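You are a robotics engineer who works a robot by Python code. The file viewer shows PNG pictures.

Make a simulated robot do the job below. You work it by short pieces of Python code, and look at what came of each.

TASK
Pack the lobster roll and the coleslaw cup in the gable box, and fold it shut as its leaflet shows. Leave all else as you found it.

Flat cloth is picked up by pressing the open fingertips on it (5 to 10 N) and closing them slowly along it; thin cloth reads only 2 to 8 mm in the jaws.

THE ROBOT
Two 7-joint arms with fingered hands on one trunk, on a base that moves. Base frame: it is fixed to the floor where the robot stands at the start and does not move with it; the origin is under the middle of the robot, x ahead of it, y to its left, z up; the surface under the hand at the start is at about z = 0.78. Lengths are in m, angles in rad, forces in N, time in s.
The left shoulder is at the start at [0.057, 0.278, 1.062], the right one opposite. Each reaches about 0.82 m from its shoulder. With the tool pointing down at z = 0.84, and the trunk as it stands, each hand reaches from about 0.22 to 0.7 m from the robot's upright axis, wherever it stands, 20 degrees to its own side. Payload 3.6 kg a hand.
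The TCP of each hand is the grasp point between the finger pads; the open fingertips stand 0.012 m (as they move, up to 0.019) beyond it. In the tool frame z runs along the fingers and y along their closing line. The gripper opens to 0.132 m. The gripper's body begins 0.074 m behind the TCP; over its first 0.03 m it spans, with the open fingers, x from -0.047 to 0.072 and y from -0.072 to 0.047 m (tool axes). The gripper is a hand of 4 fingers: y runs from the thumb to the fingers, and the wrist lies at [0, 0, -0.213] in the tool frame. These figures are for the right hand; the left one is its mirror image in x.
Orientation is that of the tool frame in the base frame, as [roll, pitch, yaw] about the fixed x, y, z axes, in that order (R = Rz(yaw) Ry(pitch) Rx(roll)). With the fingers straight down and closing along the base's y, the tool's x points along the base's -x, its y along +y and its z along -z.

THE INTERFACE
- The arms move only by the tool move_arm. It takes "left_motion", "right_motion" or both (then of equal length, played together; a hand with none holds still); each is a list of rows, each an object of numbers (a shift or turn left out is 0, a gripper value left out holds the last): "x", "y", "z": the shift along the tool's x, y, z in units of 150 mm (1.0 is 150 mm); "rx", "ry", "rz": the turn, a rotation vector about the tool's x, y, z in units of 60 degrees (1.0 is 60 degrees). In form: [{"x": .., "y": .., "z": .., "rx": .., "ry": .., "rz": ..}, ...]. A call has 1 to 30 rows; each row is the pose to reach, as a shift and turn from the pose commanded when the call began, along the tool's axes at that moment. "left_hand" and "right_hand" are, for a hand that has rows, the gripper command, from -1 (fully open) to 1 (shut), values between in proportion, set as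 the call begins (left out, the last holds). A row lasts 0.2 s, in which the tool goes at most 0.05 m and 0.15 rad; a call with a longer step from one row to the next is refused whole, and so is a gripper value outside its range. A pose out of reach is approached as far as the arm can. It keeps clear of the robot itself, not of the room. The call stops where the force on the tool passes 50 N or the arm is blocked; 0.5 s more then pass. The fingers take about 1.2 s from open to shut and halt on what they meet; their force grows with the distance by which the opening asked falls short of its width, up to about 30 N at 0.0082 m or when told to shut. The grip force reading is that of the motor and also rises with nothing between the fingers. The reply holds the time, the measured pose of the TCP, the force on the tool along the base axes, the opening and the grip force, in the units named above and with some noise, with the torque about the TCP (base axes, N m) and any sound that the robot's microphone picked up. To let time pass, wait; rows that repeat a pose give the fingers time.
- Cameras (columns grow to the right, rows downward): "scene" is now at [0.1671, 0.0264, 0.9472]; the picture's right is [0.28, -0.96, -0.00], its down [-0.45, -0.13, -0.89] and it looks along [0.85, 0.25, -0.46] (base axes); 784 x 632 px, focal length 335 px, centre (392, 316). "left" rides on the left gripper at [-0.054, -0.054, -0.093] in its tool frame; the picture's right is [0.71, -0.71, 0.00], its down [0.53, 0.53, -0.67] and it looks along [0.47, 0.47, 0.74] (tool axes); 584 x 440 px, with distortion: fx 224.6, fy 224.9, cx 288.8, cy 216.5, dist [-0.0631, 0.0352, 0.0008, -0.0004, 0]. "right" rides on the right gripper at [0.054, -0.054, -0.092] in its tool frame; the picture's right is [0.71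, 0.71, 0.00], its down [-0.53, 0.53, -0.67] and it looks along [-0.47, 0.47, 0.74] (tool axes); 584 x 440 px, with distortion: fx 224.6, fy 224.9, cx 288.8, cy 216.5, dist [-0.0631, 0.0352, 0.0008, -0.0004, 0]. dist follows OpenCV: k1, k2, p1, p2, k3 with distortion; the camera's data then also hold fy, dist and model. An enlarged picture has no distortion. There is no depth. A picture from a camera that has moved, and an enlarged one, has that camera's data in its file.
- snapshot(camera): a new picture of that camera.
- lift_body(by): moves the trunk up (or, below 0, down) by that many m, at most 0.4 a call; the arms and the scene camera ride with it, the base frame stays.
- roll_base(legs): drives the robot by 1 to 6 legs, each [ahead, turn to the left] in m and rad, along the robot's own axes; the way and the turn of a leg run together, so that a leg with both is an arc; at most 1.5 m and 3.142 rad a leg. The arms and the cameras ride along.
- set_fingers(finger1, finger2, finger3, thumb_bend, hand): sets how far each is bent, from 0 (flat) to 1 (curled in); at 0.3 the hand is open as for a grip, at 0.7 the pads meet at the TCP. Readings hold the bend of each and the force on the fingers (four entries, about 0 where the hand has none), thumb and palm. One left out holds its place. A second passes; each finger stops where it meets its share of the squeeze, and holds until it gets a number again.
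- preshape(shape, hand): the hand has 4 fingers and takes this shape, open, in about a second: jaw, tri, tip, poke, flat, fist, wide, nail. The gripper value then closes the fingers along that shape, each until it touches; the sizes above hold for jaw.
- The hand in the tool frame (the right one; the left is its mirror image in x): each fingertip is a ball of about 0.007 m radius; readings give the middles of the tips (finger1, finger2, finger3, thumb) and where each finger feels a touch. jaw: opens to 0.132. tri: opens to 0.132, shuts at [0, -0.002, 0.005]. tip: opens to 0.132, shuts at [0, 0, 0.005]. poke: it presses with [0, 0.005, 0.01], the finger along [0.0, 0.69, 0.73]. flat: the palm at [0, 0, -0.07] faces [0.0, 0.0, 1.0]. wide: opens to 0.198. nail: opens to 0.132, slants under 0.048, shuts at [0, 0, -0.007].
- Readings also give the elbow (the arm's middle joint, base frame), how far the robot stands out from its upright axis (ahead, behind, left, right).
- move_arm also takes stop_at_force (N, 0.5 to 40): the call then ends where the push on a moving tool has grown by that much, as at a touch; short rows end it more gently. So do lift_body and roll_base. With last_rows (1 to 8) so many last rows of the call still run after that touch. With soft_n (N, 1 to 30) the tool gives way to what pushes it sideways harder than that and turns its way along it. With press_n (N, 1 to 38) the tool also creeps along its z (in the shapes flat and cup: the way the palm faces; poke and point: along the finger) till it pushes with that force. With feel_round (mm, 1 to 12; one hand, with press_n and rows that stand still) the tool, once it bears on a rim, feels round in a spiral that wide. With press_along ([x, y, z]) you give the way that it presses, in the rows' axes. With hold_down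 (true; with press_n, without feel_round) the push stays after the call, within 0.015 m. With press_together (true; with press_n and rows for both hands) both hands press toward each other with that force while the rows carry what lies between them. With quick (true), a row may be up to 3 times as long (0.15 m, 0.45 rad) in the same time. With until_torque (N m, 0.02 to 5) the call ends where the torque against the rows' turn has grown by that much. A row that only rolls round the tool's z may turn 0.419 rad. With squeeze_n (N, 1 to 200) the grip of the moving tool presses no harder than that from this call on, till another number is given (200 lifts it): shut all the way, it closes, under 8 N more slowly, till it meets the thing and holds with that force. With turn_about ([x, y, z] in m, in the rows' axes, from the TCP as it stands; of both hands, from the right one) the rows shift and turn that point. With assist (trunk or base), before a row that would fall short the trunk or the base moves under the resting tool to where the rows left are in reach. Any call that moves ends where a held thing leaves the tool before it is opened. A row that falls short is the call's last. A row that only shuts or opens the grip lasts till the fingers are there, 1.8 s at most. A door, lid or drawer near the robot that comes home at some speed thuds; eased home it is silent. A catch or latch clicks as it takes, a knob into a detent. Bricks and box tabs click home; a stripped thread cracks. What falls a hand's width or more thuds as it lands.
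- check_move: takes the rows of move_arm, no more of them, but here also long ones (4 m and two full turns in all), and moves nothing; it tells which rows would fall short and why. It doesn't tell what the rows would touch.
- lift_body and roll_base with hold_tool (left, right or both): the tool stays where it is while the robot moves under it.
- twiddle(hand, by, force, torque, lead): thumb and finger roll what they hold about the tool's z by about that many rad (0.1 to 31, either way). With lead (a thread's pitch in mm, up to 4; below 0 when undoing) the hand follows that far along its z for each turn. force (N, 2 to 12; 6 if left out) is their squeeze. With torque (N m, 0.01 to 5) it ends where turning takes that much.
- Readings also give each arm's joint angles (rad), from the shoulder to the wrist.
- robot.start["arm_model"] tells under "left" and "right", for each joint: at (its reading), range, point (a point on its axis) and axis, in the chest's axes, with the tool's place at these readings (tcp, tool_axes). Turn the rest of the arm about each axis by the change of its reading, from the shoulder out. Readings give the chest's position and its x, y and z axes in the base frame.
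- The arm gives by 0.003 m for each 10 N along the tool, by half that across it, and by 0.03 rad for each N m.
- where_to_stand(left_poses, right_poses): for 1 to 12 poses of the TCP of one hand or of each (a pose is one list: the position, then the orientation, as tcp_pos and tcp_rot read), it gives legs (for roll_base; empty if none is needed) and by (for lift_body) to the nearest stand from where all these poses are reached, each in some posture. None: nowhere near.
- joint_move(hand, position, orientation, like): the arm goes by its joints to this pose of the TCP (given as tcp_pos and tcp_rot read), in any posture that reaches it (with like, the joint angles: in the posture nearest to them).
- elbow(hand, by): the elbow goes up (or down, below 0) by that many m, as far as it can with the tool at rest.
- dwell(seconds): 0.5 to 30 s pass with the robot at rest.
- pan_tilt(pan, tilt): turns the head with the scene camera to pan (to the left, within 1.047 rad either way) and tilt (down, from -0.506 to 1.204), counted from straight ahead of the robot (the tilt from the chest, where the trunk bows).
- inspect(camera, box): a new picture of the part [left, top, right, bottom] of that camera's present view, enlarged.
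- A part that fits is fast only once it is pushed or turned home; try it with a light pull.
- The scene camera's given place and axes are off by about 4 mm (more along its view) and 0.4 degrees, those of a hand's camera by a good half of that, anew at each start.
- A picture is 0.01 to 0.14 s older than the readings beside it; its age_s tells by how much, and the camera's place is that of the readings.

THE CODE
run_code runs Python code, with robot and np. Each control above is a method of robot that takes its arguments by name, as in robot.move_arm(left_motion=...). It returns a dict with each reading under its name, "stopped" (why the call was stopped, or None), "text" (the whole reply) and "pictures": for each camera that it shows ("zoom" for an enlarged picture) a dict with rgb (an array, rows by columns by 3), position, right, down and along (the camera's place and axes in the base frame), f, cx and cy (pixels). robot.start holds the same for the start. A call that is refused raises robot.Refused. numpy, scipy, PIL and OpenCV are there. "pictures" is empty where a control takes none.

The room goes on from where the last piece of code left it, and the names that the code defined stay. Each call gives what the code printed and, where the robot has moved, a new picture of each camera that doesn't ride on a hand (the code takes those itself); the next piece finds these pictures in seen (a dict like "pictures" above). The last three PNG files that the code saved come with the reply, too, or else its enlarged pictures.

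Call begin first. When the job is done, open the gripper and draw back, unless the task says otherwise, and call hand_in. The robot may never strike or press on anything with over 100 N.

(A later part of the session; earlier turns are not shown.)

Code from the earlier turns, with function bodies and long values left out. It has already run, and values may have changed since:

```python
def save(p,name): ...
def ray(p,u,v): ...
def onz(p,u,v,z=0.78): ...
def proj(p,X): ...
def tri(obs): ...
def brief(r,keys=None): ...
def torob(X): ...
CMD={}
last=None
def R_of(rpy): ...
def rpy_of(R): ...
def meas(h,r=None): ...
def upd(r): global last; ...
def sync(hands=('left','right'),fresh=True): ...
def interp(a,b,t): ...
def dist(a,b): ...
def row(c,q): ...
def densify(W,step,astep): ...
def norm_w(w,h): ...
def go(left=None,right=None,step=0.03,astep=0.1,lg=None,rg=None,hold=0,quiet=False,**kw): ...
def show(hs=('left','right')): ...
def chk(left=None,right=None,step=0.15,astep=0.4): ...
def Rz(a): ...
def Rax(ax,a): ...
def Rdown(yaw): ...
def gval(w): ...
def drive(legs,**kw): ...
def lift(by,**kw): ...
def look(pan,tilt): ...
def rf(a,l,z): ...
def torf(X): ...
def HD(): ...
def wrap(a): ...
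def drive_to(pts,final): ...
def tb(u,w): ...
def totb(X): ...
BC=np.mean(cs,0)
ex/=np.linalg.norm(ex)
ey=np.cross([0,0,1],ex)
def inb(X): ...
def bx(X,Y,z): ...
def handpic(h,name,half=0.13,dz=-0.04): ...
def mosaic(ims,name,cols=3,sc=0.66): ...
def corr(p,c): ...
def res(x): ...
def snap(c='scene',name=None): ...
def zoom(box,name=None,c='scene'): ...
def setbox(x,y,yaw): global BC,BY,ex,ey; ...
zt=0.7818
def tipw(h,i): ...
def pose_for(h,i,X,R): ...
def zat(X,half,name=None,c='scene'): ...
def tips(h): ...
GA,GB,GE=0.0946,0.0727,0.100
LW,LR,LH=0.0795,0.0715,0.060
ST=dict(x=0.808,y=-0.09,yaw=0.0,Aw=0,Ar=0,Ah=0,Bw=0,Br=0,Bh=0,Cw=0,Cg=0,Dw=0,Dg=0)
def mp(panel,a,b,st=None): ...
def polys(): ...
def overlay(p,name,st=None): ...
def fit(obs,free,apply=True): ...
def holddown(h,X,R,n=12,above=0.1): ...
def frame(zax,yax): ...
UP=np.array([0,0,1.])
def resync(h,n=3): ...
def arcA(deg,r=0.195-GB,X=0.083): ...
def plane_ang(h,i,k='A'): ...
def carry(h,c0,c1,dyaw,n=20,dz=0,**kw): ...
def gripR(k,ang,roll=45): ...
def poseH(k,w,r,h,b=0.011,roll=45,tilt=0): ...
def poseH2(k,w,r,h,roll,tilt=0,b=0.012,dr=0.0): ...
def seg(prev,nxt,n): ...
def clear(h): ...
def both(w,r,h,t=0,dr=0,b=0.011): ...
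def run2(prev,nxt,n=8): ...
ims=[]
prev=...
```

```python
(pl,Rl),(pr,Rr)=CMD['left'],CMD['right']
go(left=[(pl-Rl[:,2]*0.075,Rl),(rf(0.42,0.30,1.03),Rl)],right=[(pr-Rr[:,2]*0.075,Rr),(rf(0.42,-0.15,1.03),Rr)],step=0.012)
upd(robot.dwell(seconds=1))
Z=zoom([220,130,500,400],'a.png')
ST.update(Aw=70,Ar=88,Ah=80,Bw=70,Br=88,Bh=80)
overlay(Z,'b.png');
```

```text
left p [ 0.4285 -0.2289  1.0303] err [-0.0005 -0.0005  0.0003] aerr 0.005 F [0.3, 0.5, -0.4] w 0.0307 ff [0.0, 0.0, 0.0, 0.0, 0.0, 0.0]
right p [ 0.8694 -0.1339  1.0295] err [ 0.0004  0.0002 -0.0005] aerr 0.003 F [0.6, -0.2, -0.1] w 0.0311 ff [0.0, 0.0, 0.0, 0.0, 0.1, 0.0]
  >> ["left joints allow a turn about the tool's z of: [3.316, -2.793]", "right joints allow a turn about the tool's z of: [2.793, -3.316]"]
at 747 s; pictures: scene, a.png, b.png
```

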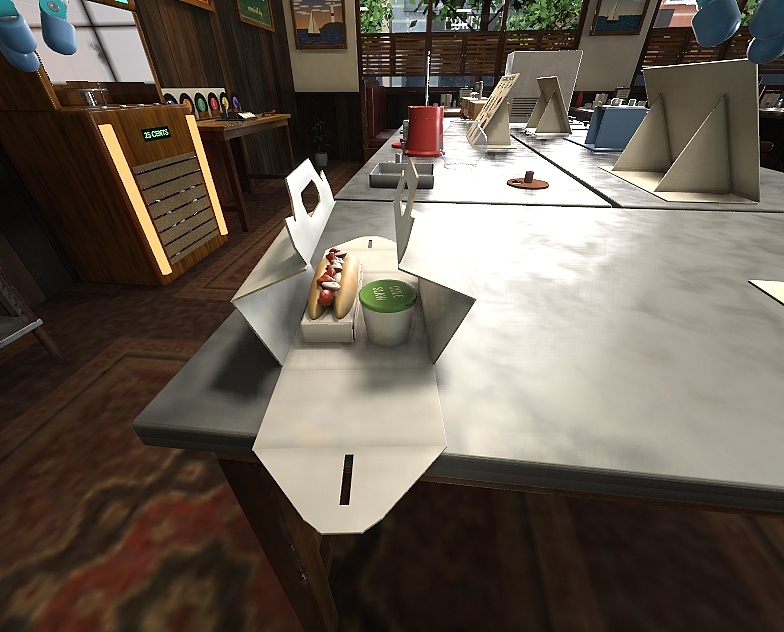

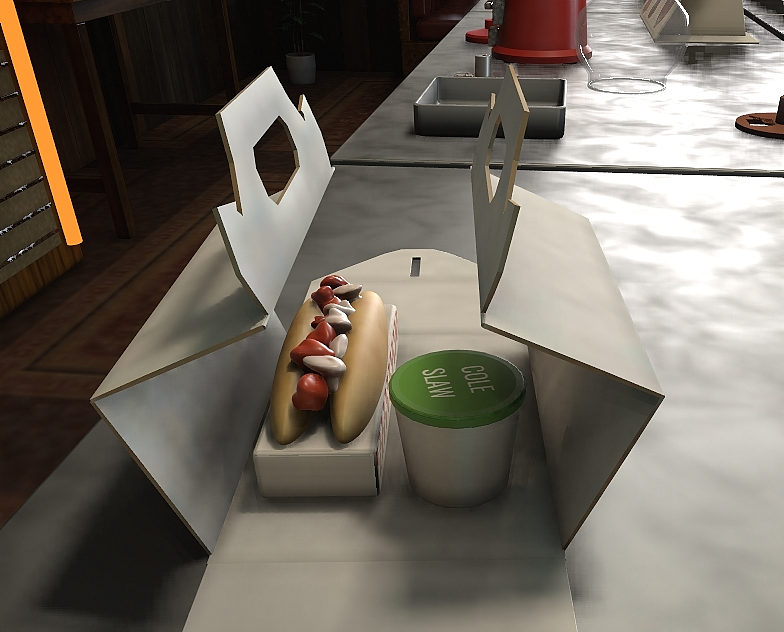

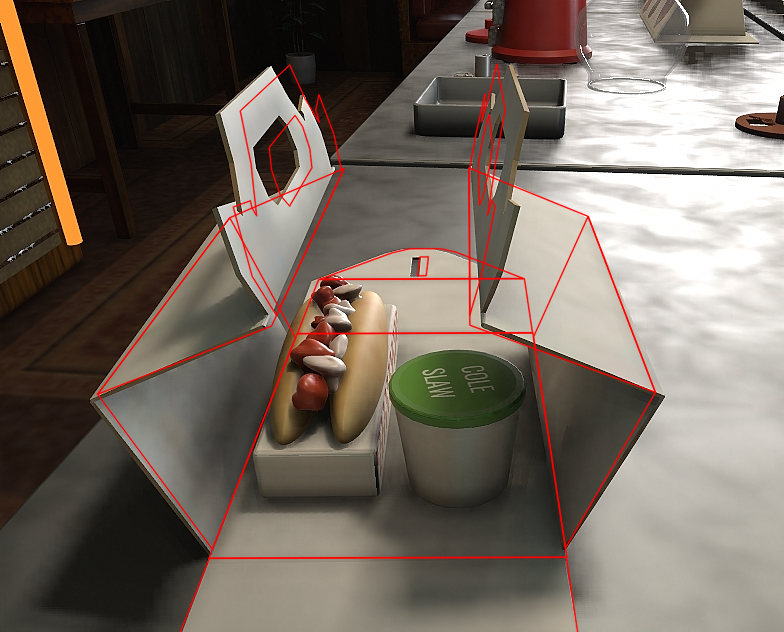

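```python
fit([(Z,[('Bw',-GA,0,210,553),('Aw',-GA,0,565,548),('Bw',-GA,LW,94,400),('Aw',-GA,LW,662,396),('Br',-GA,LR,266,325),('Ar',-GA,LR,483,324),('Bh',-.046,.06,218,113),('Bh',.046,.06,271,67),('Ah',-.046,.06,528,110),('Ah',.046,.06,511,63),('Bh',-.0875,.0393,216,209),('Ah',-.0875,.0393,516,205),('Dg',0,.0415,415,257),('Aw',GA,LW,589,218)])],['x','y','yaw','Aw','Ar','Ah','Bw','Br','Bh'])
for k in 'AB': print(k,[(inb(mp(k+'h',0,b))[1],round((mp(k+'h',0,b)[2]-zt)*1000)) for b in (0,.051,.06)])
go(right=(rf(0.40,-0.2,1.03),Rdown(HD())),left=(rf(0.38,0.30,1.03),Rdown(HD())),step=0.02)
drive([[0,0.14]])
print(torf(BC),ST['yaw']-HD())
upd(robot.preshape(shape='wide',hand='right'))
Rg=Rdown(BY-3*np.pi/4); print('cam',[round(float(v@(Rg@[0.054,-0.054,0])),3) for v in (ex,ey,UP)])
chk(right=[(bx(0,0,1.03),Rdown(BY-1.2)),(bx(0,0,1.01),Rg),(bx(0,0,0.915),Rg),(bx(-0.03,0,0.915),Rg),(bx(0,0,0.915),Rz(1.7)@Rg)])
look(0,0.55)
```

```text
{'x': 0.6152, 'y': -0.1114, 'yaw': 1.9353, 'Aw': 67.3432, 'Ar': 88.5149, 'Ah': 82.0635, 'Bw': 69.8147, 'Br': 87.1818, 'Bh': 84.1672} res [-0.3  0.4 -0.3  0.6 -1.5 -1.3  1.5 -0.8  0.7  0.6 -0.8 -0.8  0.3  0.
 -1.5 -0.6 -0.7 -0.3 -0.1  0.9  0.8 -0.5  0.9  0.1  1.8  0.3 -0.9  0.4]
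A [(np.float64(-38.1), 103), (np.float64(-52.3), 152), (np.float64(-54.8), 160)]
B [(np.float64(34.3), 103), (np.float64(49.4), 151), (np.float64(52.0), 160)]
left p [ 0.4378 -0.2668  1.0295] err [ 0.0004  0.0007 -0.0005] aerr 0.004 F [0.9, 0.1, 0.1] w 0.0307 ff [0.1, 0.0, 0.0, 0.0, 0.0, 0.0]
right p [ 0.9224 -0.1422  1.0291] err [ 0.0003  0.001  -0.0009] aerr 0.008 F [-0.3, 1.2, 0.5] w 0.0311 ff [0.0, 0.0, 0.0, 0.1, 0.0, 0.0]
  >> ["left joints allow a turn about the tool's z of: [2.443, -3.491]", "right joints allow a turn about the tool's z of: [3.316, -2.618]"]
None [0.8158, -0.5732, 1.925] [0.46, 0.26, 0.598, 0.529]
[0.503  0.0281 0.7818] 0.010261206985714644
cam [-0.0, 0.076, 0.0]
every row is in reach
right fingertips at the last pose, as now bent (base frame): [[0.585, -0.21, 0.932], [0.516, -0.082, 0.933], [0.644, -0.013, 0.933], [0.714, -0.141, 0.933]]
at 754 s; pictures: scene
```

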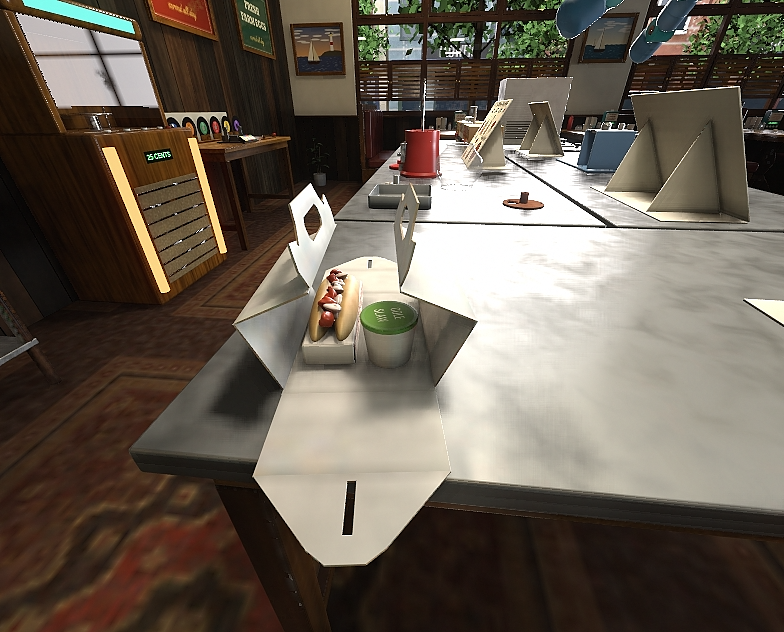

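```python
go(right=[(bx(0,0,1.03),Rdown(BY-1.2)),(bx(0,0,1.0),Rg)],step=0.025,astep=0.12,hold=2)
resync('right',2)
go(right=(bx(0,-0.001,zt+0.140),Rg),step=0.012,hold=2)
def gw(w): return float(np.clip(1-2*w/0.198,-1,1))
ims=[]
for w,zz in [(0.16,0.140),(0.13,0.140),(0.11,0.141)]:
    go(right=(bx(0,-0.001,zt+zz),Rg),rg=gw(w),hold=4,quiet=True,squeeze_n=15)
    print(w,tips('right'),last['right_finger forces'])
    ims.append(zoom([220,120,500,400])['rgb'])
mosaic(ims,'a.png',3,0.66)
```

```text
right p [ 0.6141 -0.1129  1.    ] err [-0.0011 -0.0015  0.    ] aerr 0.002 F [0.4, -0.8, 0.8] w 0.1959 ff [0.1, 0.0, 0.0, 0.0, 0.0, 0.0]
  >> ["right joints allow a turn about the tool's z of: [1.047, -4.887]"]
right p [ 0.6164 -0.1087  0.9222] err [0.0003 0.0024 0.0004] aerr 0.006 F [-0.6, 0.1, 0.5] w 0.1959 ff [0.0, 0.0, 0.1, 0.1, 0.1, 0.1]
  >> ["right joints allow a turn about the tool's z of: [1.047, -4.887]"]
0.16 [[63.5, 59.4, 927.0], [63.8, -63.6, 926.9], [-59.0, -63.3, 926.8], [-59.2, 60.6, 925.7]] [0.0, 0.0, 0.0, 0.1, 0.1, 0.0]
STOPPED: stopped in row 4 (right hand): the held thing left the tool; the commanded pose is now the measured one
0.13 [[52.0, 47.7, 917.7], [53.1, -52.4, 916.6], [-47.8, -52.4, 916.2], [-48.3, 48.6, 917.3]] [0.0, 0.1, 0.0, 0.0, 0.0, 0.1]
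0.11 [[42.7, 42.5, 917.2], [41.5, -45.7, 916.7], [-45.4, -45.3, 915.9], [-45.2, 42.6, 917.0]] [0.0, 0.0, 0.1, 0.0, 0.0, 0.0]
at 767 s; pictures: scene, a.png
```

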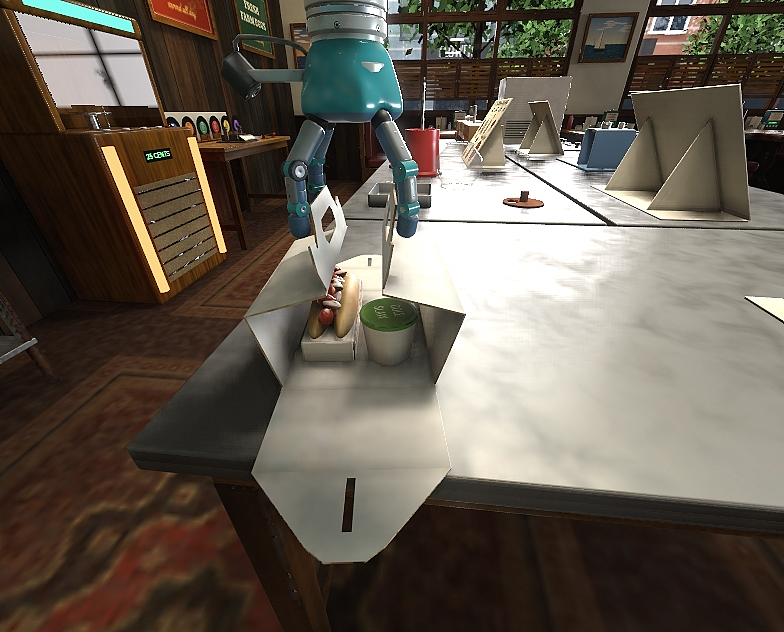

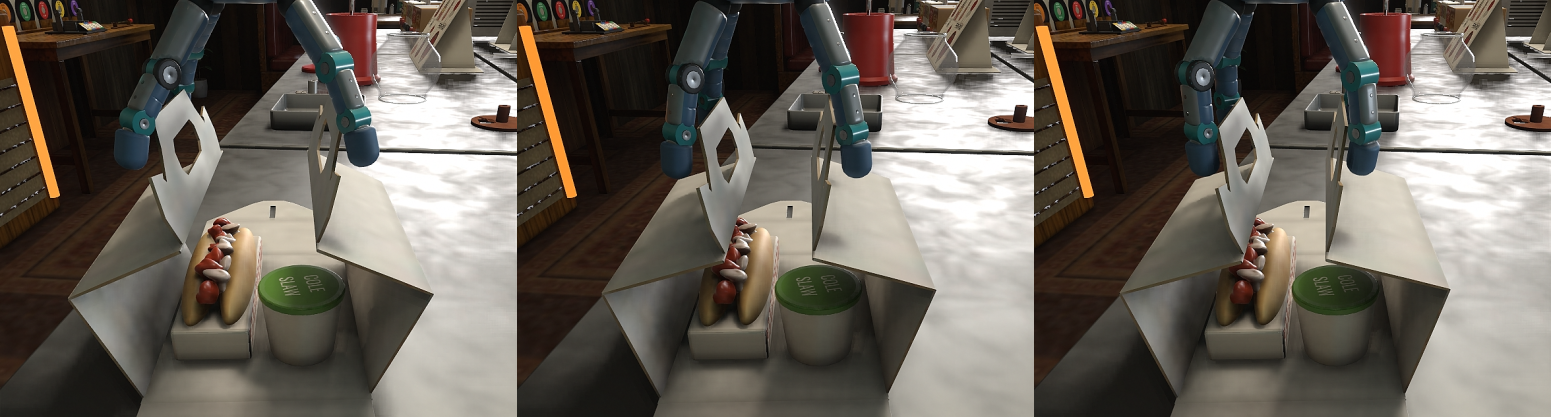

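```python
ims=[]
go(right=(bx(0,-0.001,zt+0.149),Rg),step=0.004,quiet=True)
for w,zz in [(0.08,0.148),(0.055,0.145),(0.03,0.141)]:
    go(right=(bx(0,-0.001,zt+zz),Rg),rg=gw(w),hold=4,quiet=True,step=0.002)
    print(w,tips('right'),last['right_finger forces'])
    ims.append(zoom([240,140,480,400])['rgb'])
mosaic(ims,'a.png',3,0.66)
snap('right','b.png');
```

```text
0.08 [[31.5, 29.6, 923.5], [29.3, -32.7, 922.4], [-33.3, -33.0, 923.0], [-33.8, 31.3, 922.1]] [0.0, 0.0, 0.1, 0.0, 0.0, 0.0]
STOPPED: stopped in row 4 (right hand): the held thing left the tool; the commanded pose is now the measured one
0.055 [[7.5, 8.5, 929.4], [7.7, -8.2, 929.8], [-9.4, -8.0, 928.9], [-12.5, 12.2, 927.3]] [0.1, 0.2, 0.1, 0.0, 0.1, 0.0]
STOPPED: stopped in row 7 (right hand): the held thing left the tool; the commanded pose is now the measured one
0.03 [[17.9, 13.6, 915.1], [16.5, -16.8, 915.4], [-13.8, -17.1, 916.1], [-14.1, 14.4, 916.1]] [0.0, 0.1, 0.1, 0.0, 0.1, 0.0]
at 773 s; pictures: scene, a.png, b.png
```

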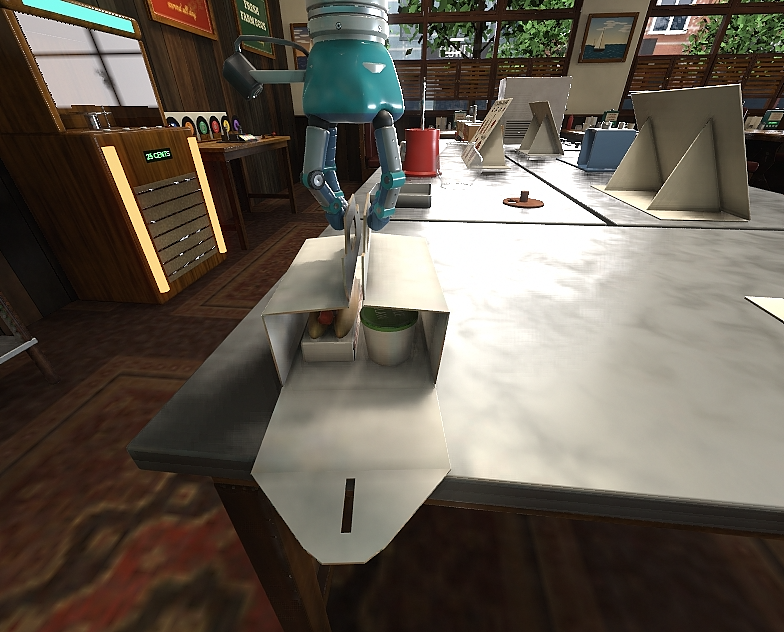

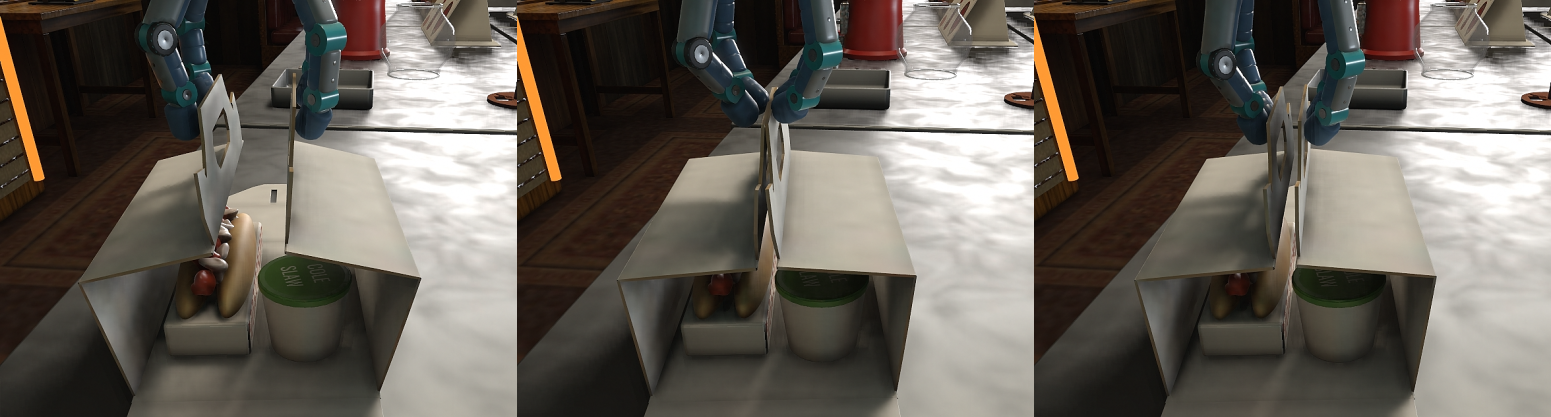

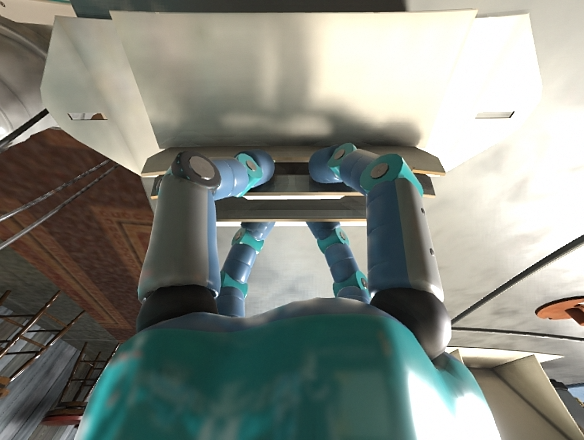

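```python
resync('right',2)
go(right=(bx(0,0,zt+0.137),Rg),rg=1,hold=9,step=0.002,squeeze_n=15)
print(tips('right'),last.get('right_touch'),last.get('right_mean force'))
Z=zoom([240,160,480,400],'a.png')
ST.update(Aw=90,Ar=90,Ah=90,Bw=90,Br=90,Bh=90)
overlay(Z,'c.png')
snap('right','b.png');
```

```text
right p [ 0.6166 -0.1154  0.9184] err [ 0.0014 -0.004  -0.0004] aerr 0.006 F [-0.1, -0.8, 0.1] w 0.0086 ff [13.6, 11.6, 12.2, 0.0, 12.5, 0.0]
  >> ["right joints allow a turn about the tool's z of: [1.047, -4.887]"]
[[0.1, 5.4, 914.8], [1.9, -6.7, 914.7], [-10.5, -6.6, 914.6], [-9.1, 6.3, 914.4]] [[0.0049, 0.0014, 0.0037], [0.0028, 0.0054, 0.0043], [-0.0061, -0.0025, 0.0036], [-0.0019, -0.0053, 0.0036]] [-0.03, -0.29, -0.11]
at 776 s; pictures: scene, a.png, c.png, b.png
```

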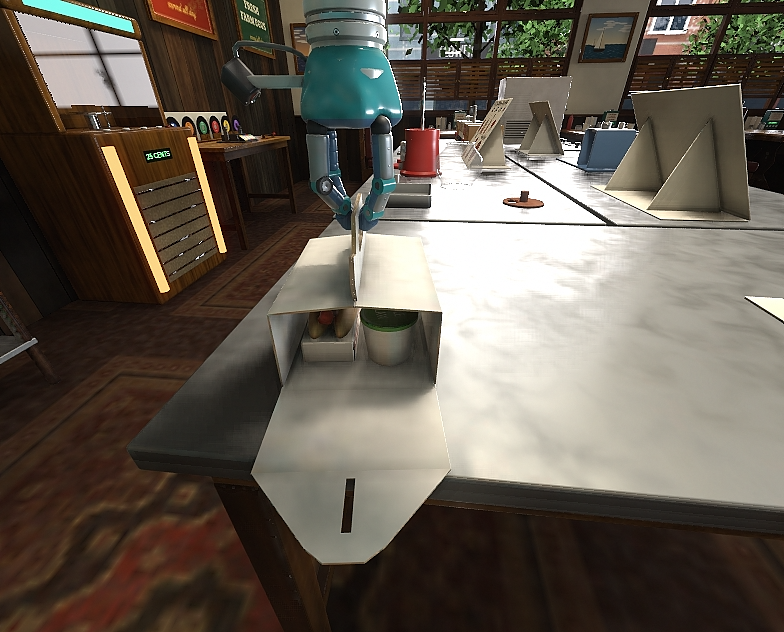

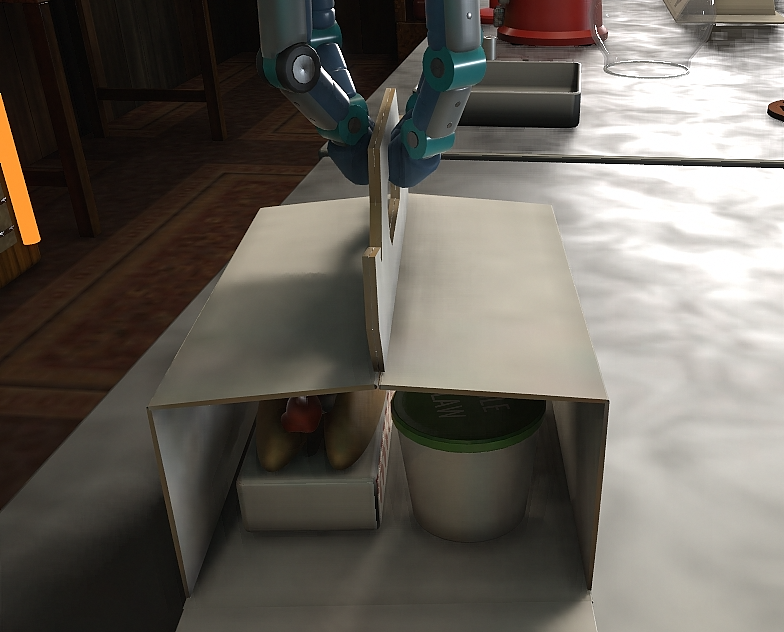

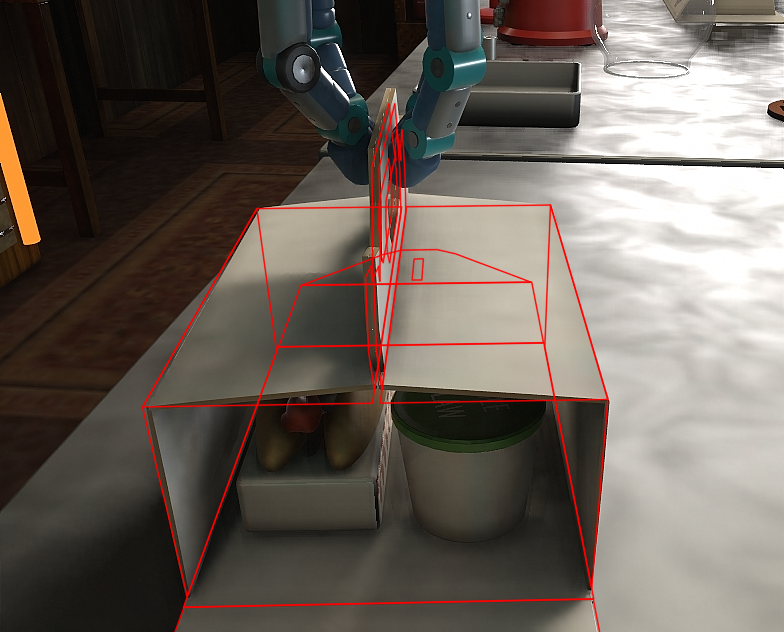

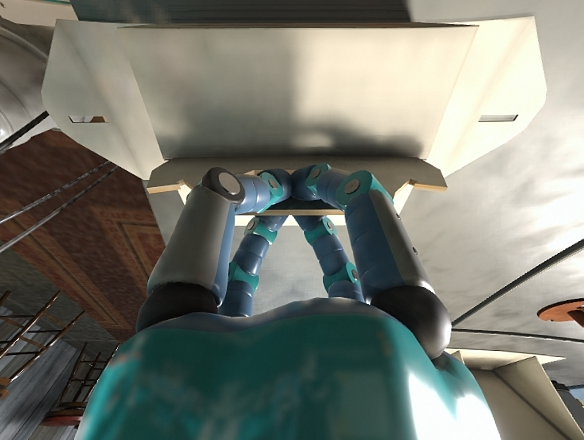

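```python
resync('right',3)
p,R=CMD['right']
go(right=(p-[0,0,0.006],R),step=0.002,hold=3); print(last['right_mean force'])
c0=np.array([ST['x'],ST['y']])
carry('right',c0,c0-0.05*ex[:2],0,n=10)
ST.update(x=c0[0]-0.05*ex[0],y=c0[1]-0.05*ex[1]); setbox(ST['x'],ST['y'],ST['yaw'])
look(0.05,0.75)
Z=zoom([180,100,580,580],'a.png'); overlay(Z,'b.png');
```

```text
right p [ 0.6167 -0.1139  0.9118] err [ 0.0001  0.0015 -0.0006] aerr 0.001 F [0.2, 0.9, 0.9] w 0.0086 ff [13.7, 11.8, 12.5, 0.0, 12.9, 0.1]
  >> ["right joints allow a turn about the tool's z of: [1.047, -4.887]"]
[-0.56, 0.33, 1.23]
right p [ 0.636  -0.1599  0.9116] err [ 0.0016  0.0022 -0.0008] aerr 0.007 F [0.5, 1.6, -0.5] w 0.0086 ff [13.2, 12.1, 12.7, 0.0, 13.9, 0.0]
  >> ["right joints allow a turn about the tool's z of: [0.873, -5.061]"]
[-0.56, 1.14, 0.28]
at 783 s; pictures: scene, a.png, b.png
```

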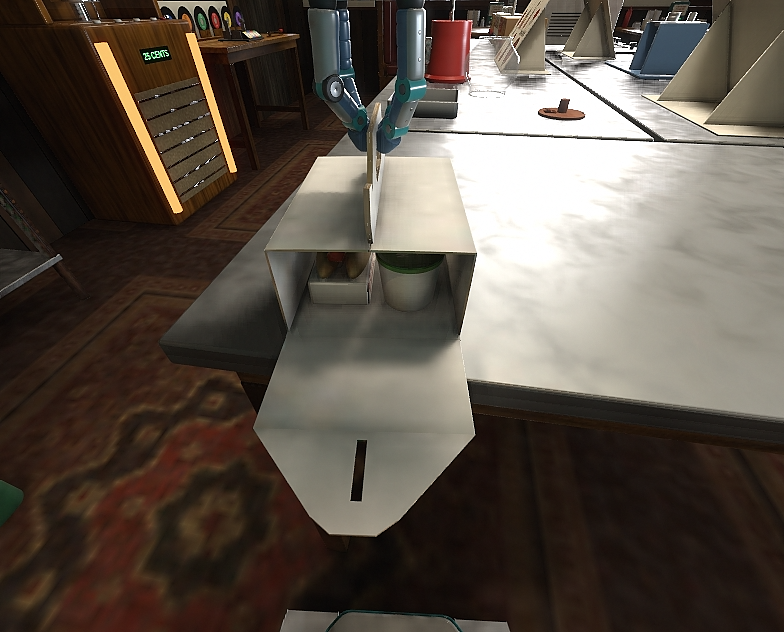

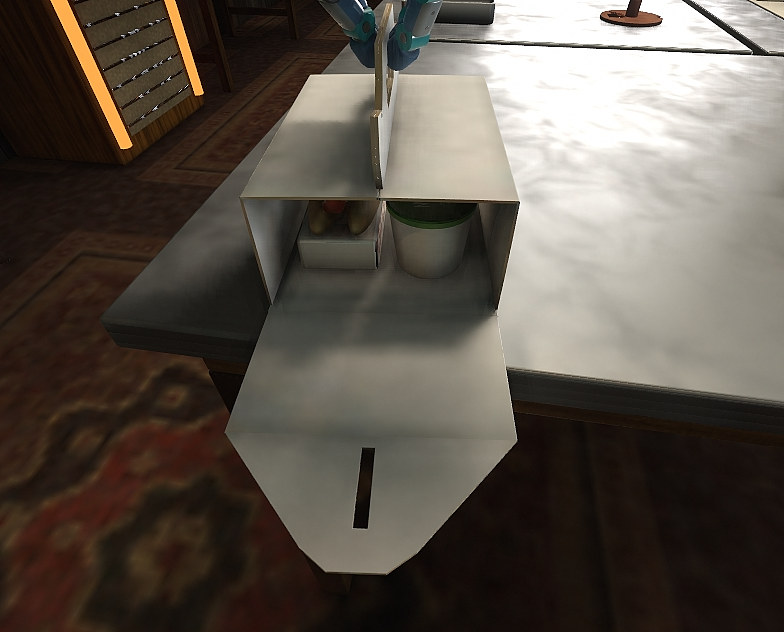

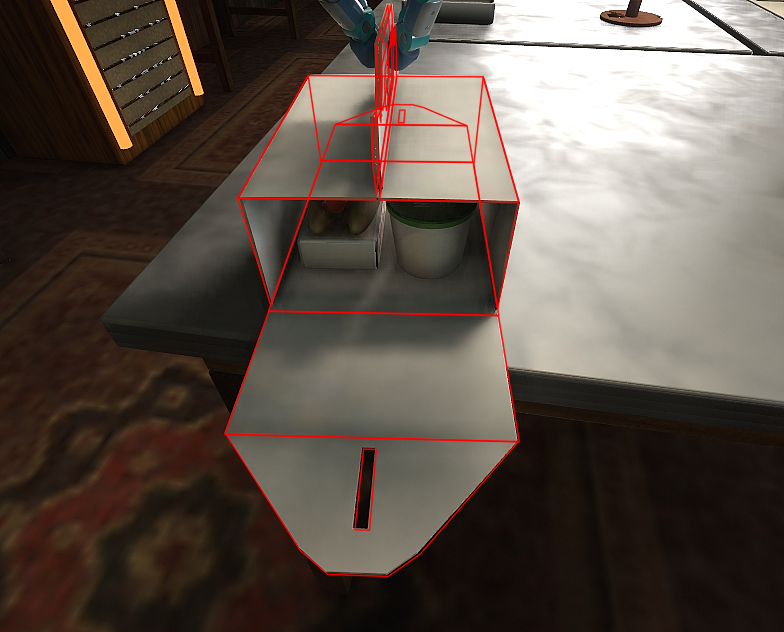

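```python
print('edge',inb(onz(Z,253,349,0.78)),inb(onz(Z,103,320,0.78)))
upd(robot.preshape(shape='poke',hand='left')); upd(robot.dwell(seconds=0.5)); resync('left',2)
print(last['left_fingertips'])
def endpose(h,k,th,side,rad=0.094,Y=0.053,off=0.009,yaw=15):
    s=-1 if k=='C' else 1; a=np.radians(th); d=s*ex*np.cos(a)+UP*np.sin(a); n=-s*ex*np.sin(a)+UP*np.cos(a)
    R=frame(-side*ey*np.cos(np.radians(yaw))-d*np.sin(np.radians(yaw)),n)
    X=bx(s*GE,side*Y,zt)+d*rad-n*off
    return pose_for(h,3,X,R)
q0=endpose('left','C',-6,1,Y=0.10,rad=0.105)
W=[(q0[0]+UP*0.12+ey*0.06,q0[1]),(q0[0]+ey*0.02-ex*0.01,q0[1]),endpose('left','C',-6,1)]
r=chk(left=W+[endpose('left','C',t,1) for t in (20,45,70,93)])
```

```text
edge [-129.4   74.3] [-109.  175.]
[[-0.0191, -0.0005, -0.0275], [0.0005, 0.0189, -0.0269], [0.02, -0.0004, -0.0266], [0.0008, 0.0003, 0.0062]]
left hand would fall short: row 2, 3, 4, 5, 6, 7, 8, 9, 10, 11, 12, 13, 14, 15, 16, 17, 18 (row 2: joint 4 at its end (1 is at the shoulder); short by 0.016 m and 0.209 rad; another posture of the arm reaches the last pose; with assist the robot looks for a place from which the rows are in reach)
left fingertips at the last pose, as now bent (base frame): [[0.594, -0.282, 0.903], [0.583, -0.267, 0.883], [0.585, -0.287, 0.865], [0.62, -0.274, 0.876]]
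at 786 s; pictures: scene
```

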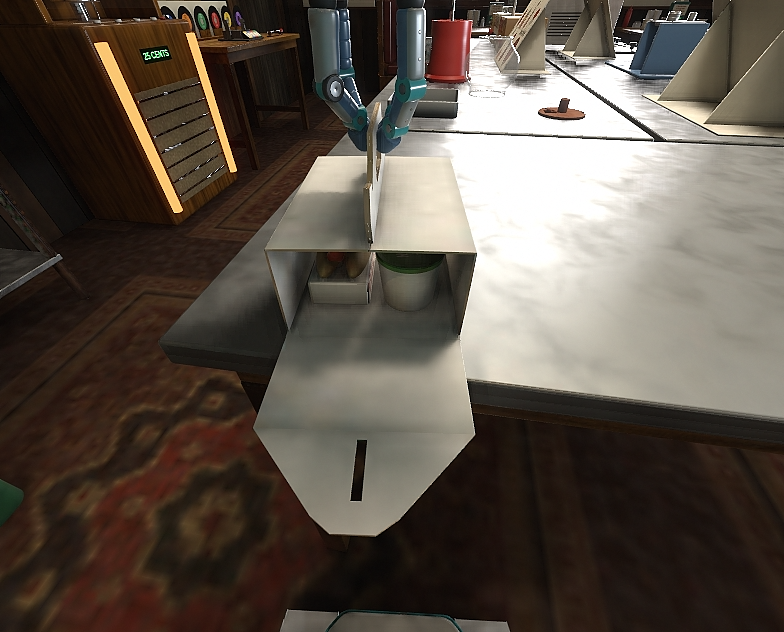

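```python
def endpose(h,k,th,side,rad=0.094,Y=0.053,off=0.009,yaw=15,minroll=55):
    s=-1 if k=='C' else 1; a=np.radians(th); d=s*ex*np.cos(a)+UP*np.sin(a); n=-s*ex*np.sin(a)+UP*np.cos(a)
    a2=np.radians(max(th,minroll)); n2=-s*ex*np.sin(a2)+UP*np.cos(a2)
    R=frame(-side*ey*np.cos(np.radians(yaw))-d*np.sin(np.radians(yaw)),n2)
    X=bx(s*GE,side*Y,zt)+d*rad-n*off
    return pose_for(h,3,X,R)
for mr in (55,90):
    q0=endpose('left','C',-6,1,Y=0.10,rad=0.105,minroll=mr)
    W=[(rf(0.33,0.28,0.96),frame(-ey*0.7-UP*0.7,ex)),(rf(0.26,0.22,0.86),q0[1]),(q0[0]+ey*0.02-ex*0.01,q0[1]),endpose('left','C',-6,1,minroll=mr)]
    r=chk(left=W+[endpose('left','C',t,1,minroll=mr) for t in (20,45,70,93)])
```

```text
left hand would fall short: row 8, 9, 10, 11, 12, 13 (row 8: joint 6, 7 at its end (1 is at the shoulder); short by 0.045 m and 0.349 rad; another posture of the arm reaches the last pose; with assist the robot looks for a place from which the rows are in reach)
left fingertips at the last pose, as now bent (base frame): [[0.594, -0.282, 0.903], [0.583, -0.267, 0.883], [0.585, -0.287, 0.865], [0.62, -0.274, 0.876]]
left hand would fall short: row 9, 10, 11 (row 9: joint 7 at its end (1 is at the shoulder); short by 0.07 m and 0.0 rad; another posture of the arm reaches the last pose; with assist the robot looks for a place from which the rows are in reach)
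left fingertips at the last pose, as now bent (base frame): [[0.594, -0.282, 0.903], [0.583, -0.267, 0.883], [0.585, -0.287, 0.865], [0.62, -0.274, 0.876]]
at 786 s; pictures: scene
```

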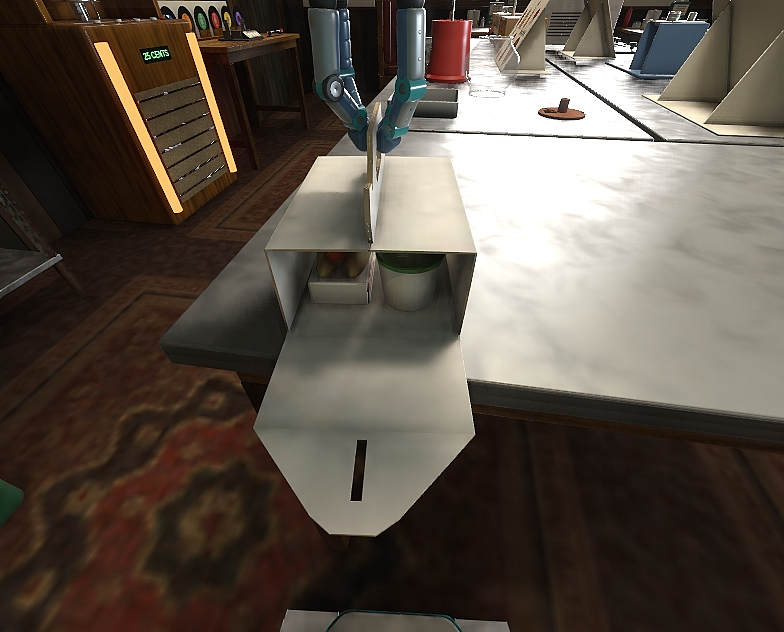

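```python
def endpose(h,k,th,side,rad=0.094,Y=0.053,off=0.010,yaw=15):
    s=-1 if k=='C' else 1; a=np.radians(th); d=s*ex*np.cos(a)+UP*np.sin(a); n=-s*ex*np.sin(a)+UP*np.cos(a)
    R=frame(-side*ey*np.cos(np.radians(yaw))-d*np.sin(np.radians(yaw))+0.1*n,d)
    X=bx(s*GE,side*Y,zt)+d*rad-n*off
    return pose_for(h,3,X,R)
q0=endpose('left','C',-6,1,Y=0.10,rad=0.10)
W=[(rf(0.33,0.28,0.96),frame(-ey*0.7-UP*0.7,-ex)),(rf(0.26,0.22,0.86),q0[1]),(q0[0]+ey*0.02-ex*0.01,q0[1]),endpose('left','C',-6,1)]
r=chk(left=W+[endpose('left','C',t,1) for t in (20,45,70,93)])
if 'every row' in r['text']:
    go(left=W[:3],step=0.02,hold=2)
    resync('left',2)
    go(left=W[3],step=0.008,hold=2)
    print(tips('left'))
    snap('left','a.png')
```

```text
left hand would fall short: row 17, 18 (row 17: the arm would meet the robot's body; short by 0.007 m and 2.182 rad; another posture of the arm reaches the last pose; with assist the robot looks for a place from which the rows are in reach)
left fingertips at the last pose, as now bent (base frame): [[0.6, -0.306, 0.884], [0.596, -0.286, 0.902], [0.583, -0.271, 0.882], [0.62, -0.275, 0.875]]
at 786 s; pictures: scene
```

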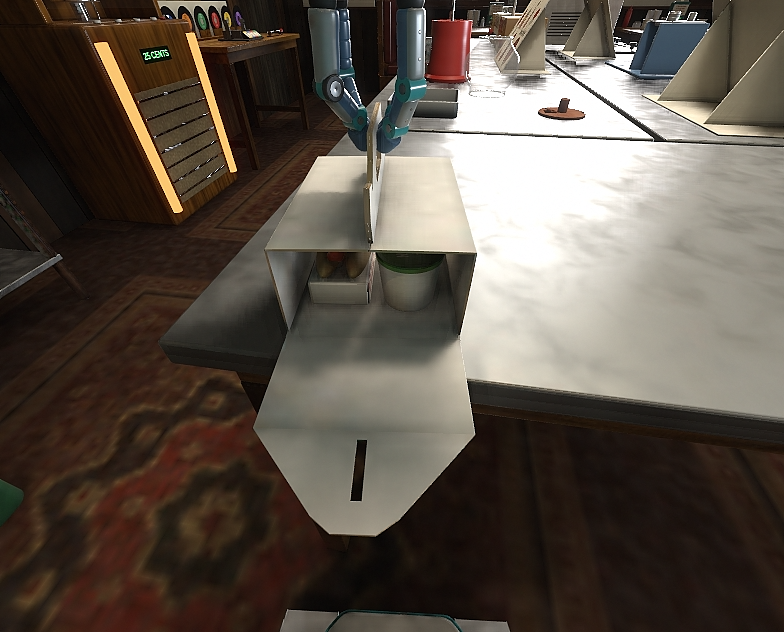

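```python
def endpose(h,k,th,side,rad=0.094,Y=0.053,off=0.010,yaw=15):
    s=-1 if k=='C' else 1; a=np.radians(th); d=s*ex*np.cos(a)+UP*np.sin(a); n=-s*ex*np.sin(a)+UP*np.cos(a)
    a2=np.radians(th*0.4); d2=s*ex*np.cos(a2)+UP*np.sin(a2)
    R=frame(-side*ey*np.cos(np.radians(yaw))-d*np.sin(np.radians(yaw))+(0.1+0.55*max(th,0)/90)*n,d2)
    X=bx(s*GE,side*Y,zt)+d*rad-n*off
    return pose_for(h,3,X,R)
q0=endpose('left','C',-6,1,Y=0.10,rad=0.10)
W=[(rf(0.33,0.28,0.96),frame(-ey*0.7-UP*0.7,-ex)),(rf(0.26,0.22,0.86),q0[1]),(q0[0]+ey*0.02-ex*0.01,q0[1]),endpose('left','C',-6,1)]
r=chk(left=W+[endpose('left','C',t,1) for t in (20,45,70,93)])
if 'every row' in r['text']:
    go(left=W[:3],step=0.02,hold=2)
    resync('left',2)
    go(left=W[3],step=0.008,hold=2)
    print(tips('left'))
    snap('left','a.png')
```

```text
every row is in reach
left fingertips at the last pose, as now bent (base frame): [[0.609, -0.311, 0.867], [0.616, -0.308, 0.893], [0.594, -0.291, 0.898], [0.62, -0.275, 0.874]]
left p [ 0.591  -0.3987  0.7589] err [ 0.001   0.0002 -0.0009] aerr 0.005 F [-0.3, -0.1, 0.4] w 0.0 ff [0.0, 0.0, 0.0, 0.1, 0.0, 0.0]
  >> ["left joints allow a turn about the tool's z of: [2.793, -5.061]"]
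left p [ 0.6443 -0.3595  0.7606] err [-0.0027  0.0006  0.0001] aerr 0.003 F [-0.4, 0.1, -0.5] w 0.0 ff [0.1, 0.0, 0.0, 0.0, 0.0, 0.0]
  >> ["left joints allow a turn about the tool's z of: [2.618, -5.061]"]
[[-197.5, 85.5, 738.2], [-217.1, 82.4, 757.4], [-199.2, 89.3, 777.1], [-190.9, 55.3, 762.2]]
at 798 s; pictures: scene, a.png
```

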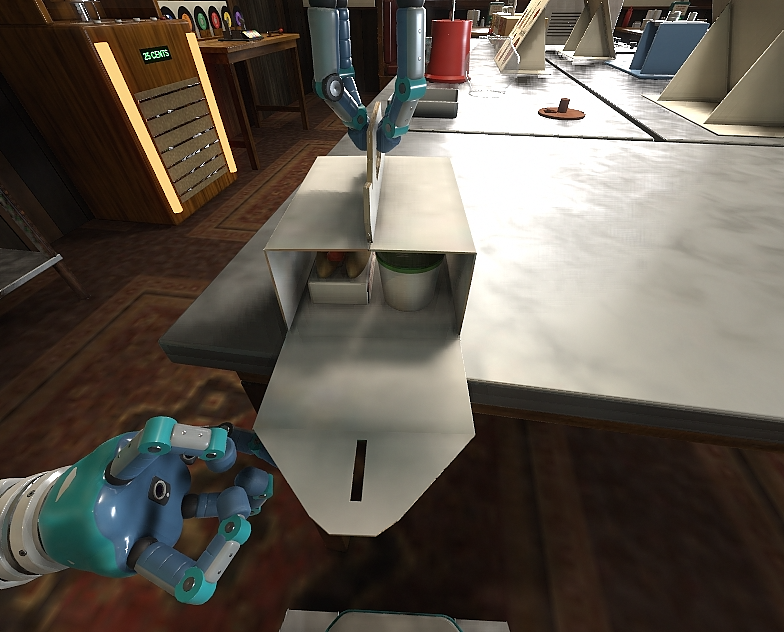

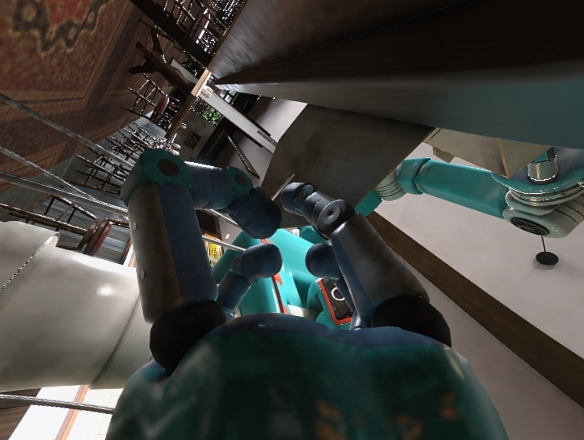

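```python
C2=bx(-0.109,0.175,0)[:2]; print(C2)
def tdist(X):
    u,w=totb(X); return float(np.linalg.norm([max(0,-u),max(0,-w),max(0,X[2]-0.78,0.70-X[2])]))
def handclear(h,q):
    p,R=q; s=-1 if h=='left' else 1
    pts={'cam':([s*0.064,-0.064,-0.10],0.028),'body':([0,0,-0.09],0.052),'k1':([0.057,0,-0.037],0.011),'k3':([-0.057,0,-0.037],0.011),'k2':([0,0.057,-0.037],0.011),'wr':([0,0,-0.213],0.055)}
    return {k:round(tdist(p+R@np.array(v))-r,3) for k,(v,r) in pts.items()}
for t in (-6,5,15,25,35,50,70,93): print(t,handclear('left',endpose('left','C',t,1)))
if min(min(handclear('left',endpose('left','C',t,1)).values()) for t in range(-6,94,3))>0.004:
    for a0,a1 in [(-6,25),(25,55)]:
        go(left=[endpose('left','C',t,1) for t in np.linspace(a0,a1,8)[1:]],step=0.008,hold=3,quiet=True)
        print(a1,last['left_mean force'],last['left_finger forces'],last.get('left_touch'),last['right_mean force'])
```

```text
[ 0.5083 -0.3224]
-6 {'cam': 0.017, 'body': 0.05, 'k1': 0.081, 'k3': 0.069, 'k2': 0.126, 'wr': 0.108}
5 {'cam': 0.024, 'body': 0.055, 'k1': 0.089, 'k3': 0.077, 'k2': 0.128, 'wr': 0.114}
15 {'cam': 0.031, 'body': 0.056, 'k1': 0.094, 'k3': 0.08, 'k2': 0.129, 'wr': 0.117}
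25 {'cam': 0.037, 'body': 0.057, 'k1': 0.1, 'k3': 0.082, 'k2': 0.129, 'wr': 0.119}
35 {'cam': 0.041, 'body': 0.059, 'k1': 0.107, 'k3': 0.08, 'k2': 0.13, 'wr': 0.122}
50 {'cam': 0.044, 'body': 0.062, 'k1': 0.116, 'k3': 0.075, 'k2': 0.131, 'wr': 0.126}
70 {'cam': 0.04, 'body': 0.067, 'k1': 0.128, 'k3': 0.068, 'k2': 0.132, 'wr': 0.133}
93 {'cam': 0.035, 'body': 0.074, 'k1': 0.14, 'k3': 0.063, 'k2': 0.133, 'wr': 0.141}
25 [-0.23, -0.17, -0.47] [0.1, 0.1, 0.0, 0.0, 0.7, 0.1] [None, None, None, [0.0066, -0.0013, 0.0066]] [0.11, 0.54, 0.41]
55 [0.01, -0.46, -0.3] [0.0, 0.0, 0.0, 0.0, 0.5, 0.0] [None, None, None, [0.0043, -0.0055, 0.0093]] [-0.17, 0.4, 0.46]
at 803 s; pictures: scene
```

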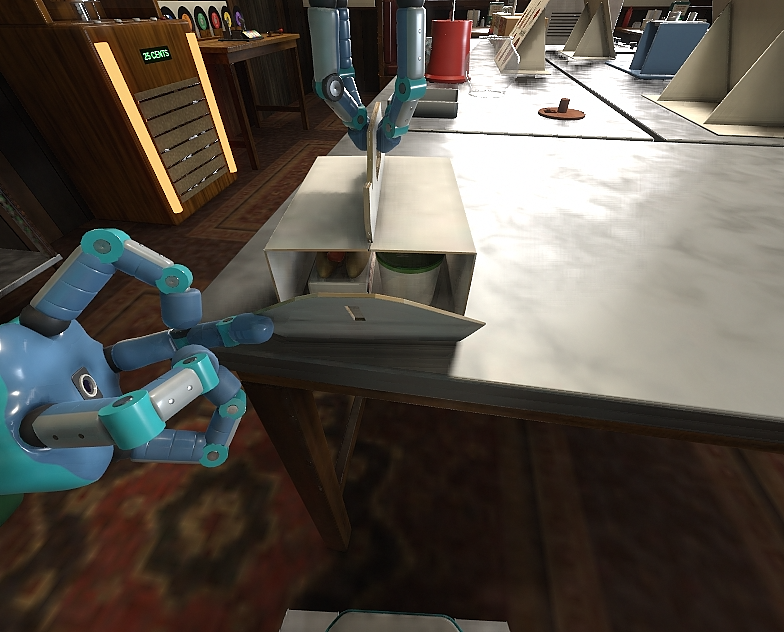

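```python
for a0,a1 in [(55,80),(80,92)]:
    go(left=[endpose('left','C',t,1,Y=0.047) for t in np.linspace(a0,a1,7)[1:]],step=0.008,hold=3,quiet=True)
    print(a1,last['left_mean force'],last['left_finger forces'],last.get('left_touch'),last['right_mean force'],tips('left')[3])
Z=zat(bx(-0.1,0,zt+0.10),0.06,'a.png')
```

```text
80 [0.1, -0.59, 0.05] [0.0, 0.1, 0.1, 0.0, 0.4, 0.1] [None, None, None, [0.0034, -0.017, -0.0043]] [-0.07, 0.87, 0.53] [-125.6, 48.0, 872.2]
92 [0.07, -0.5, -0.03] [0.0, 0.0, 0.1, 0.0, 0.5, 0.0] [None, None, None, [0.0038, -0.0057, 0.0084]] [-0.32, 0.25, 0.22] [-106.7, 49.1, 875.8]
at 808 s; pictures: scene, a.png
```

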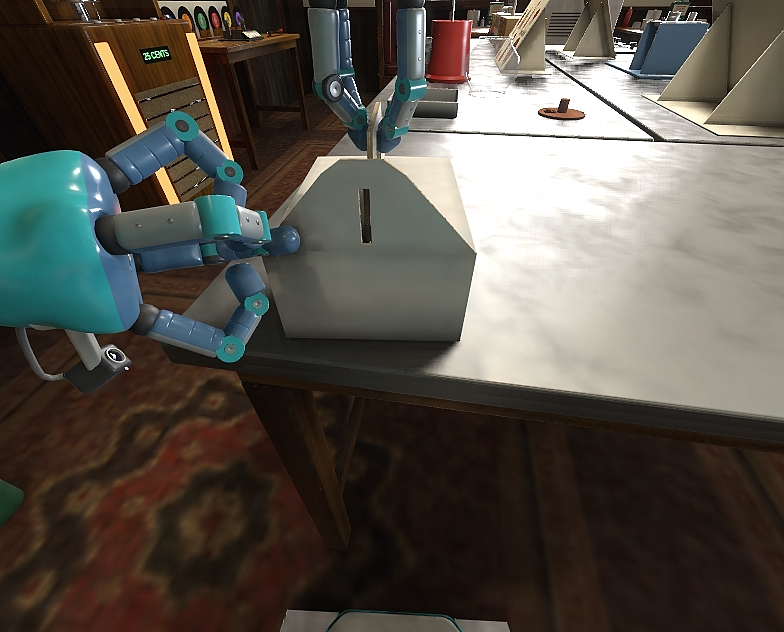

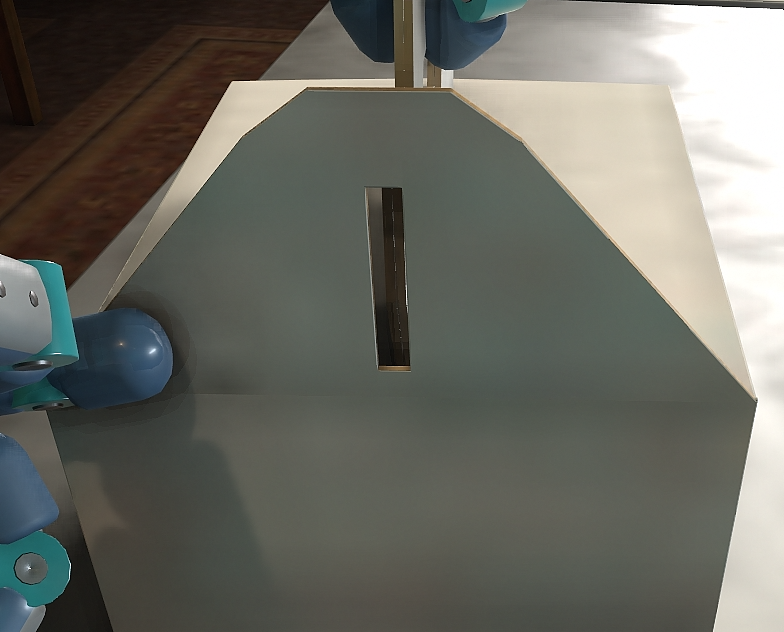

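```python
go(left=endpose('left','C',94,1,Y=0.047),step=0.002,hold=3,quiet=True); print(last['left_mean force'],last['left_finger forces'])
upd(robot.dwell(seconds=20)); print(last['left_mean force'],last['left_finger forces'])
go(left=[endpose('left','C',t,1,Y=0.047) for t in np.linspace(94,58,8)[1:]],step=0.008,hold=2,quiet=True)
p,R=CMD['left']
go(left=[(p+ey*0.06+UP*0.01,R),(rf(0.30,0.27,0.92),R),(rf(0.36,0.36,1.0),Rdown(HD()))],step=0.02)
Z=zoom([180,60,580,480],'a.png'); ST.update(Cw=72); overlay(Z,'b.png');
```

```text
[0.16, -0.55, 0.16] [0.1, 0.0, 0.1, 0.1, 0.4, 0.0]
[0.09, -0.29, 0.03] [0.1, 0.0, 0.0, 0.1, 0.2, 0.1]
left p [ 0.352  -0.3627  0.9994] err [-0.0013 -0.0023 -0.0006] aerr 0.004 F [-0.7, -0.4, 0.1] w 0.0 ff [0.1, 0.0, 0.1, 0.0, 0.1, 0.1]
  >> ["left joints allow a turn about the tool's z of: [2.269, -3.665]"]
at 842 s; pictures: scene, a.png, b.png
```

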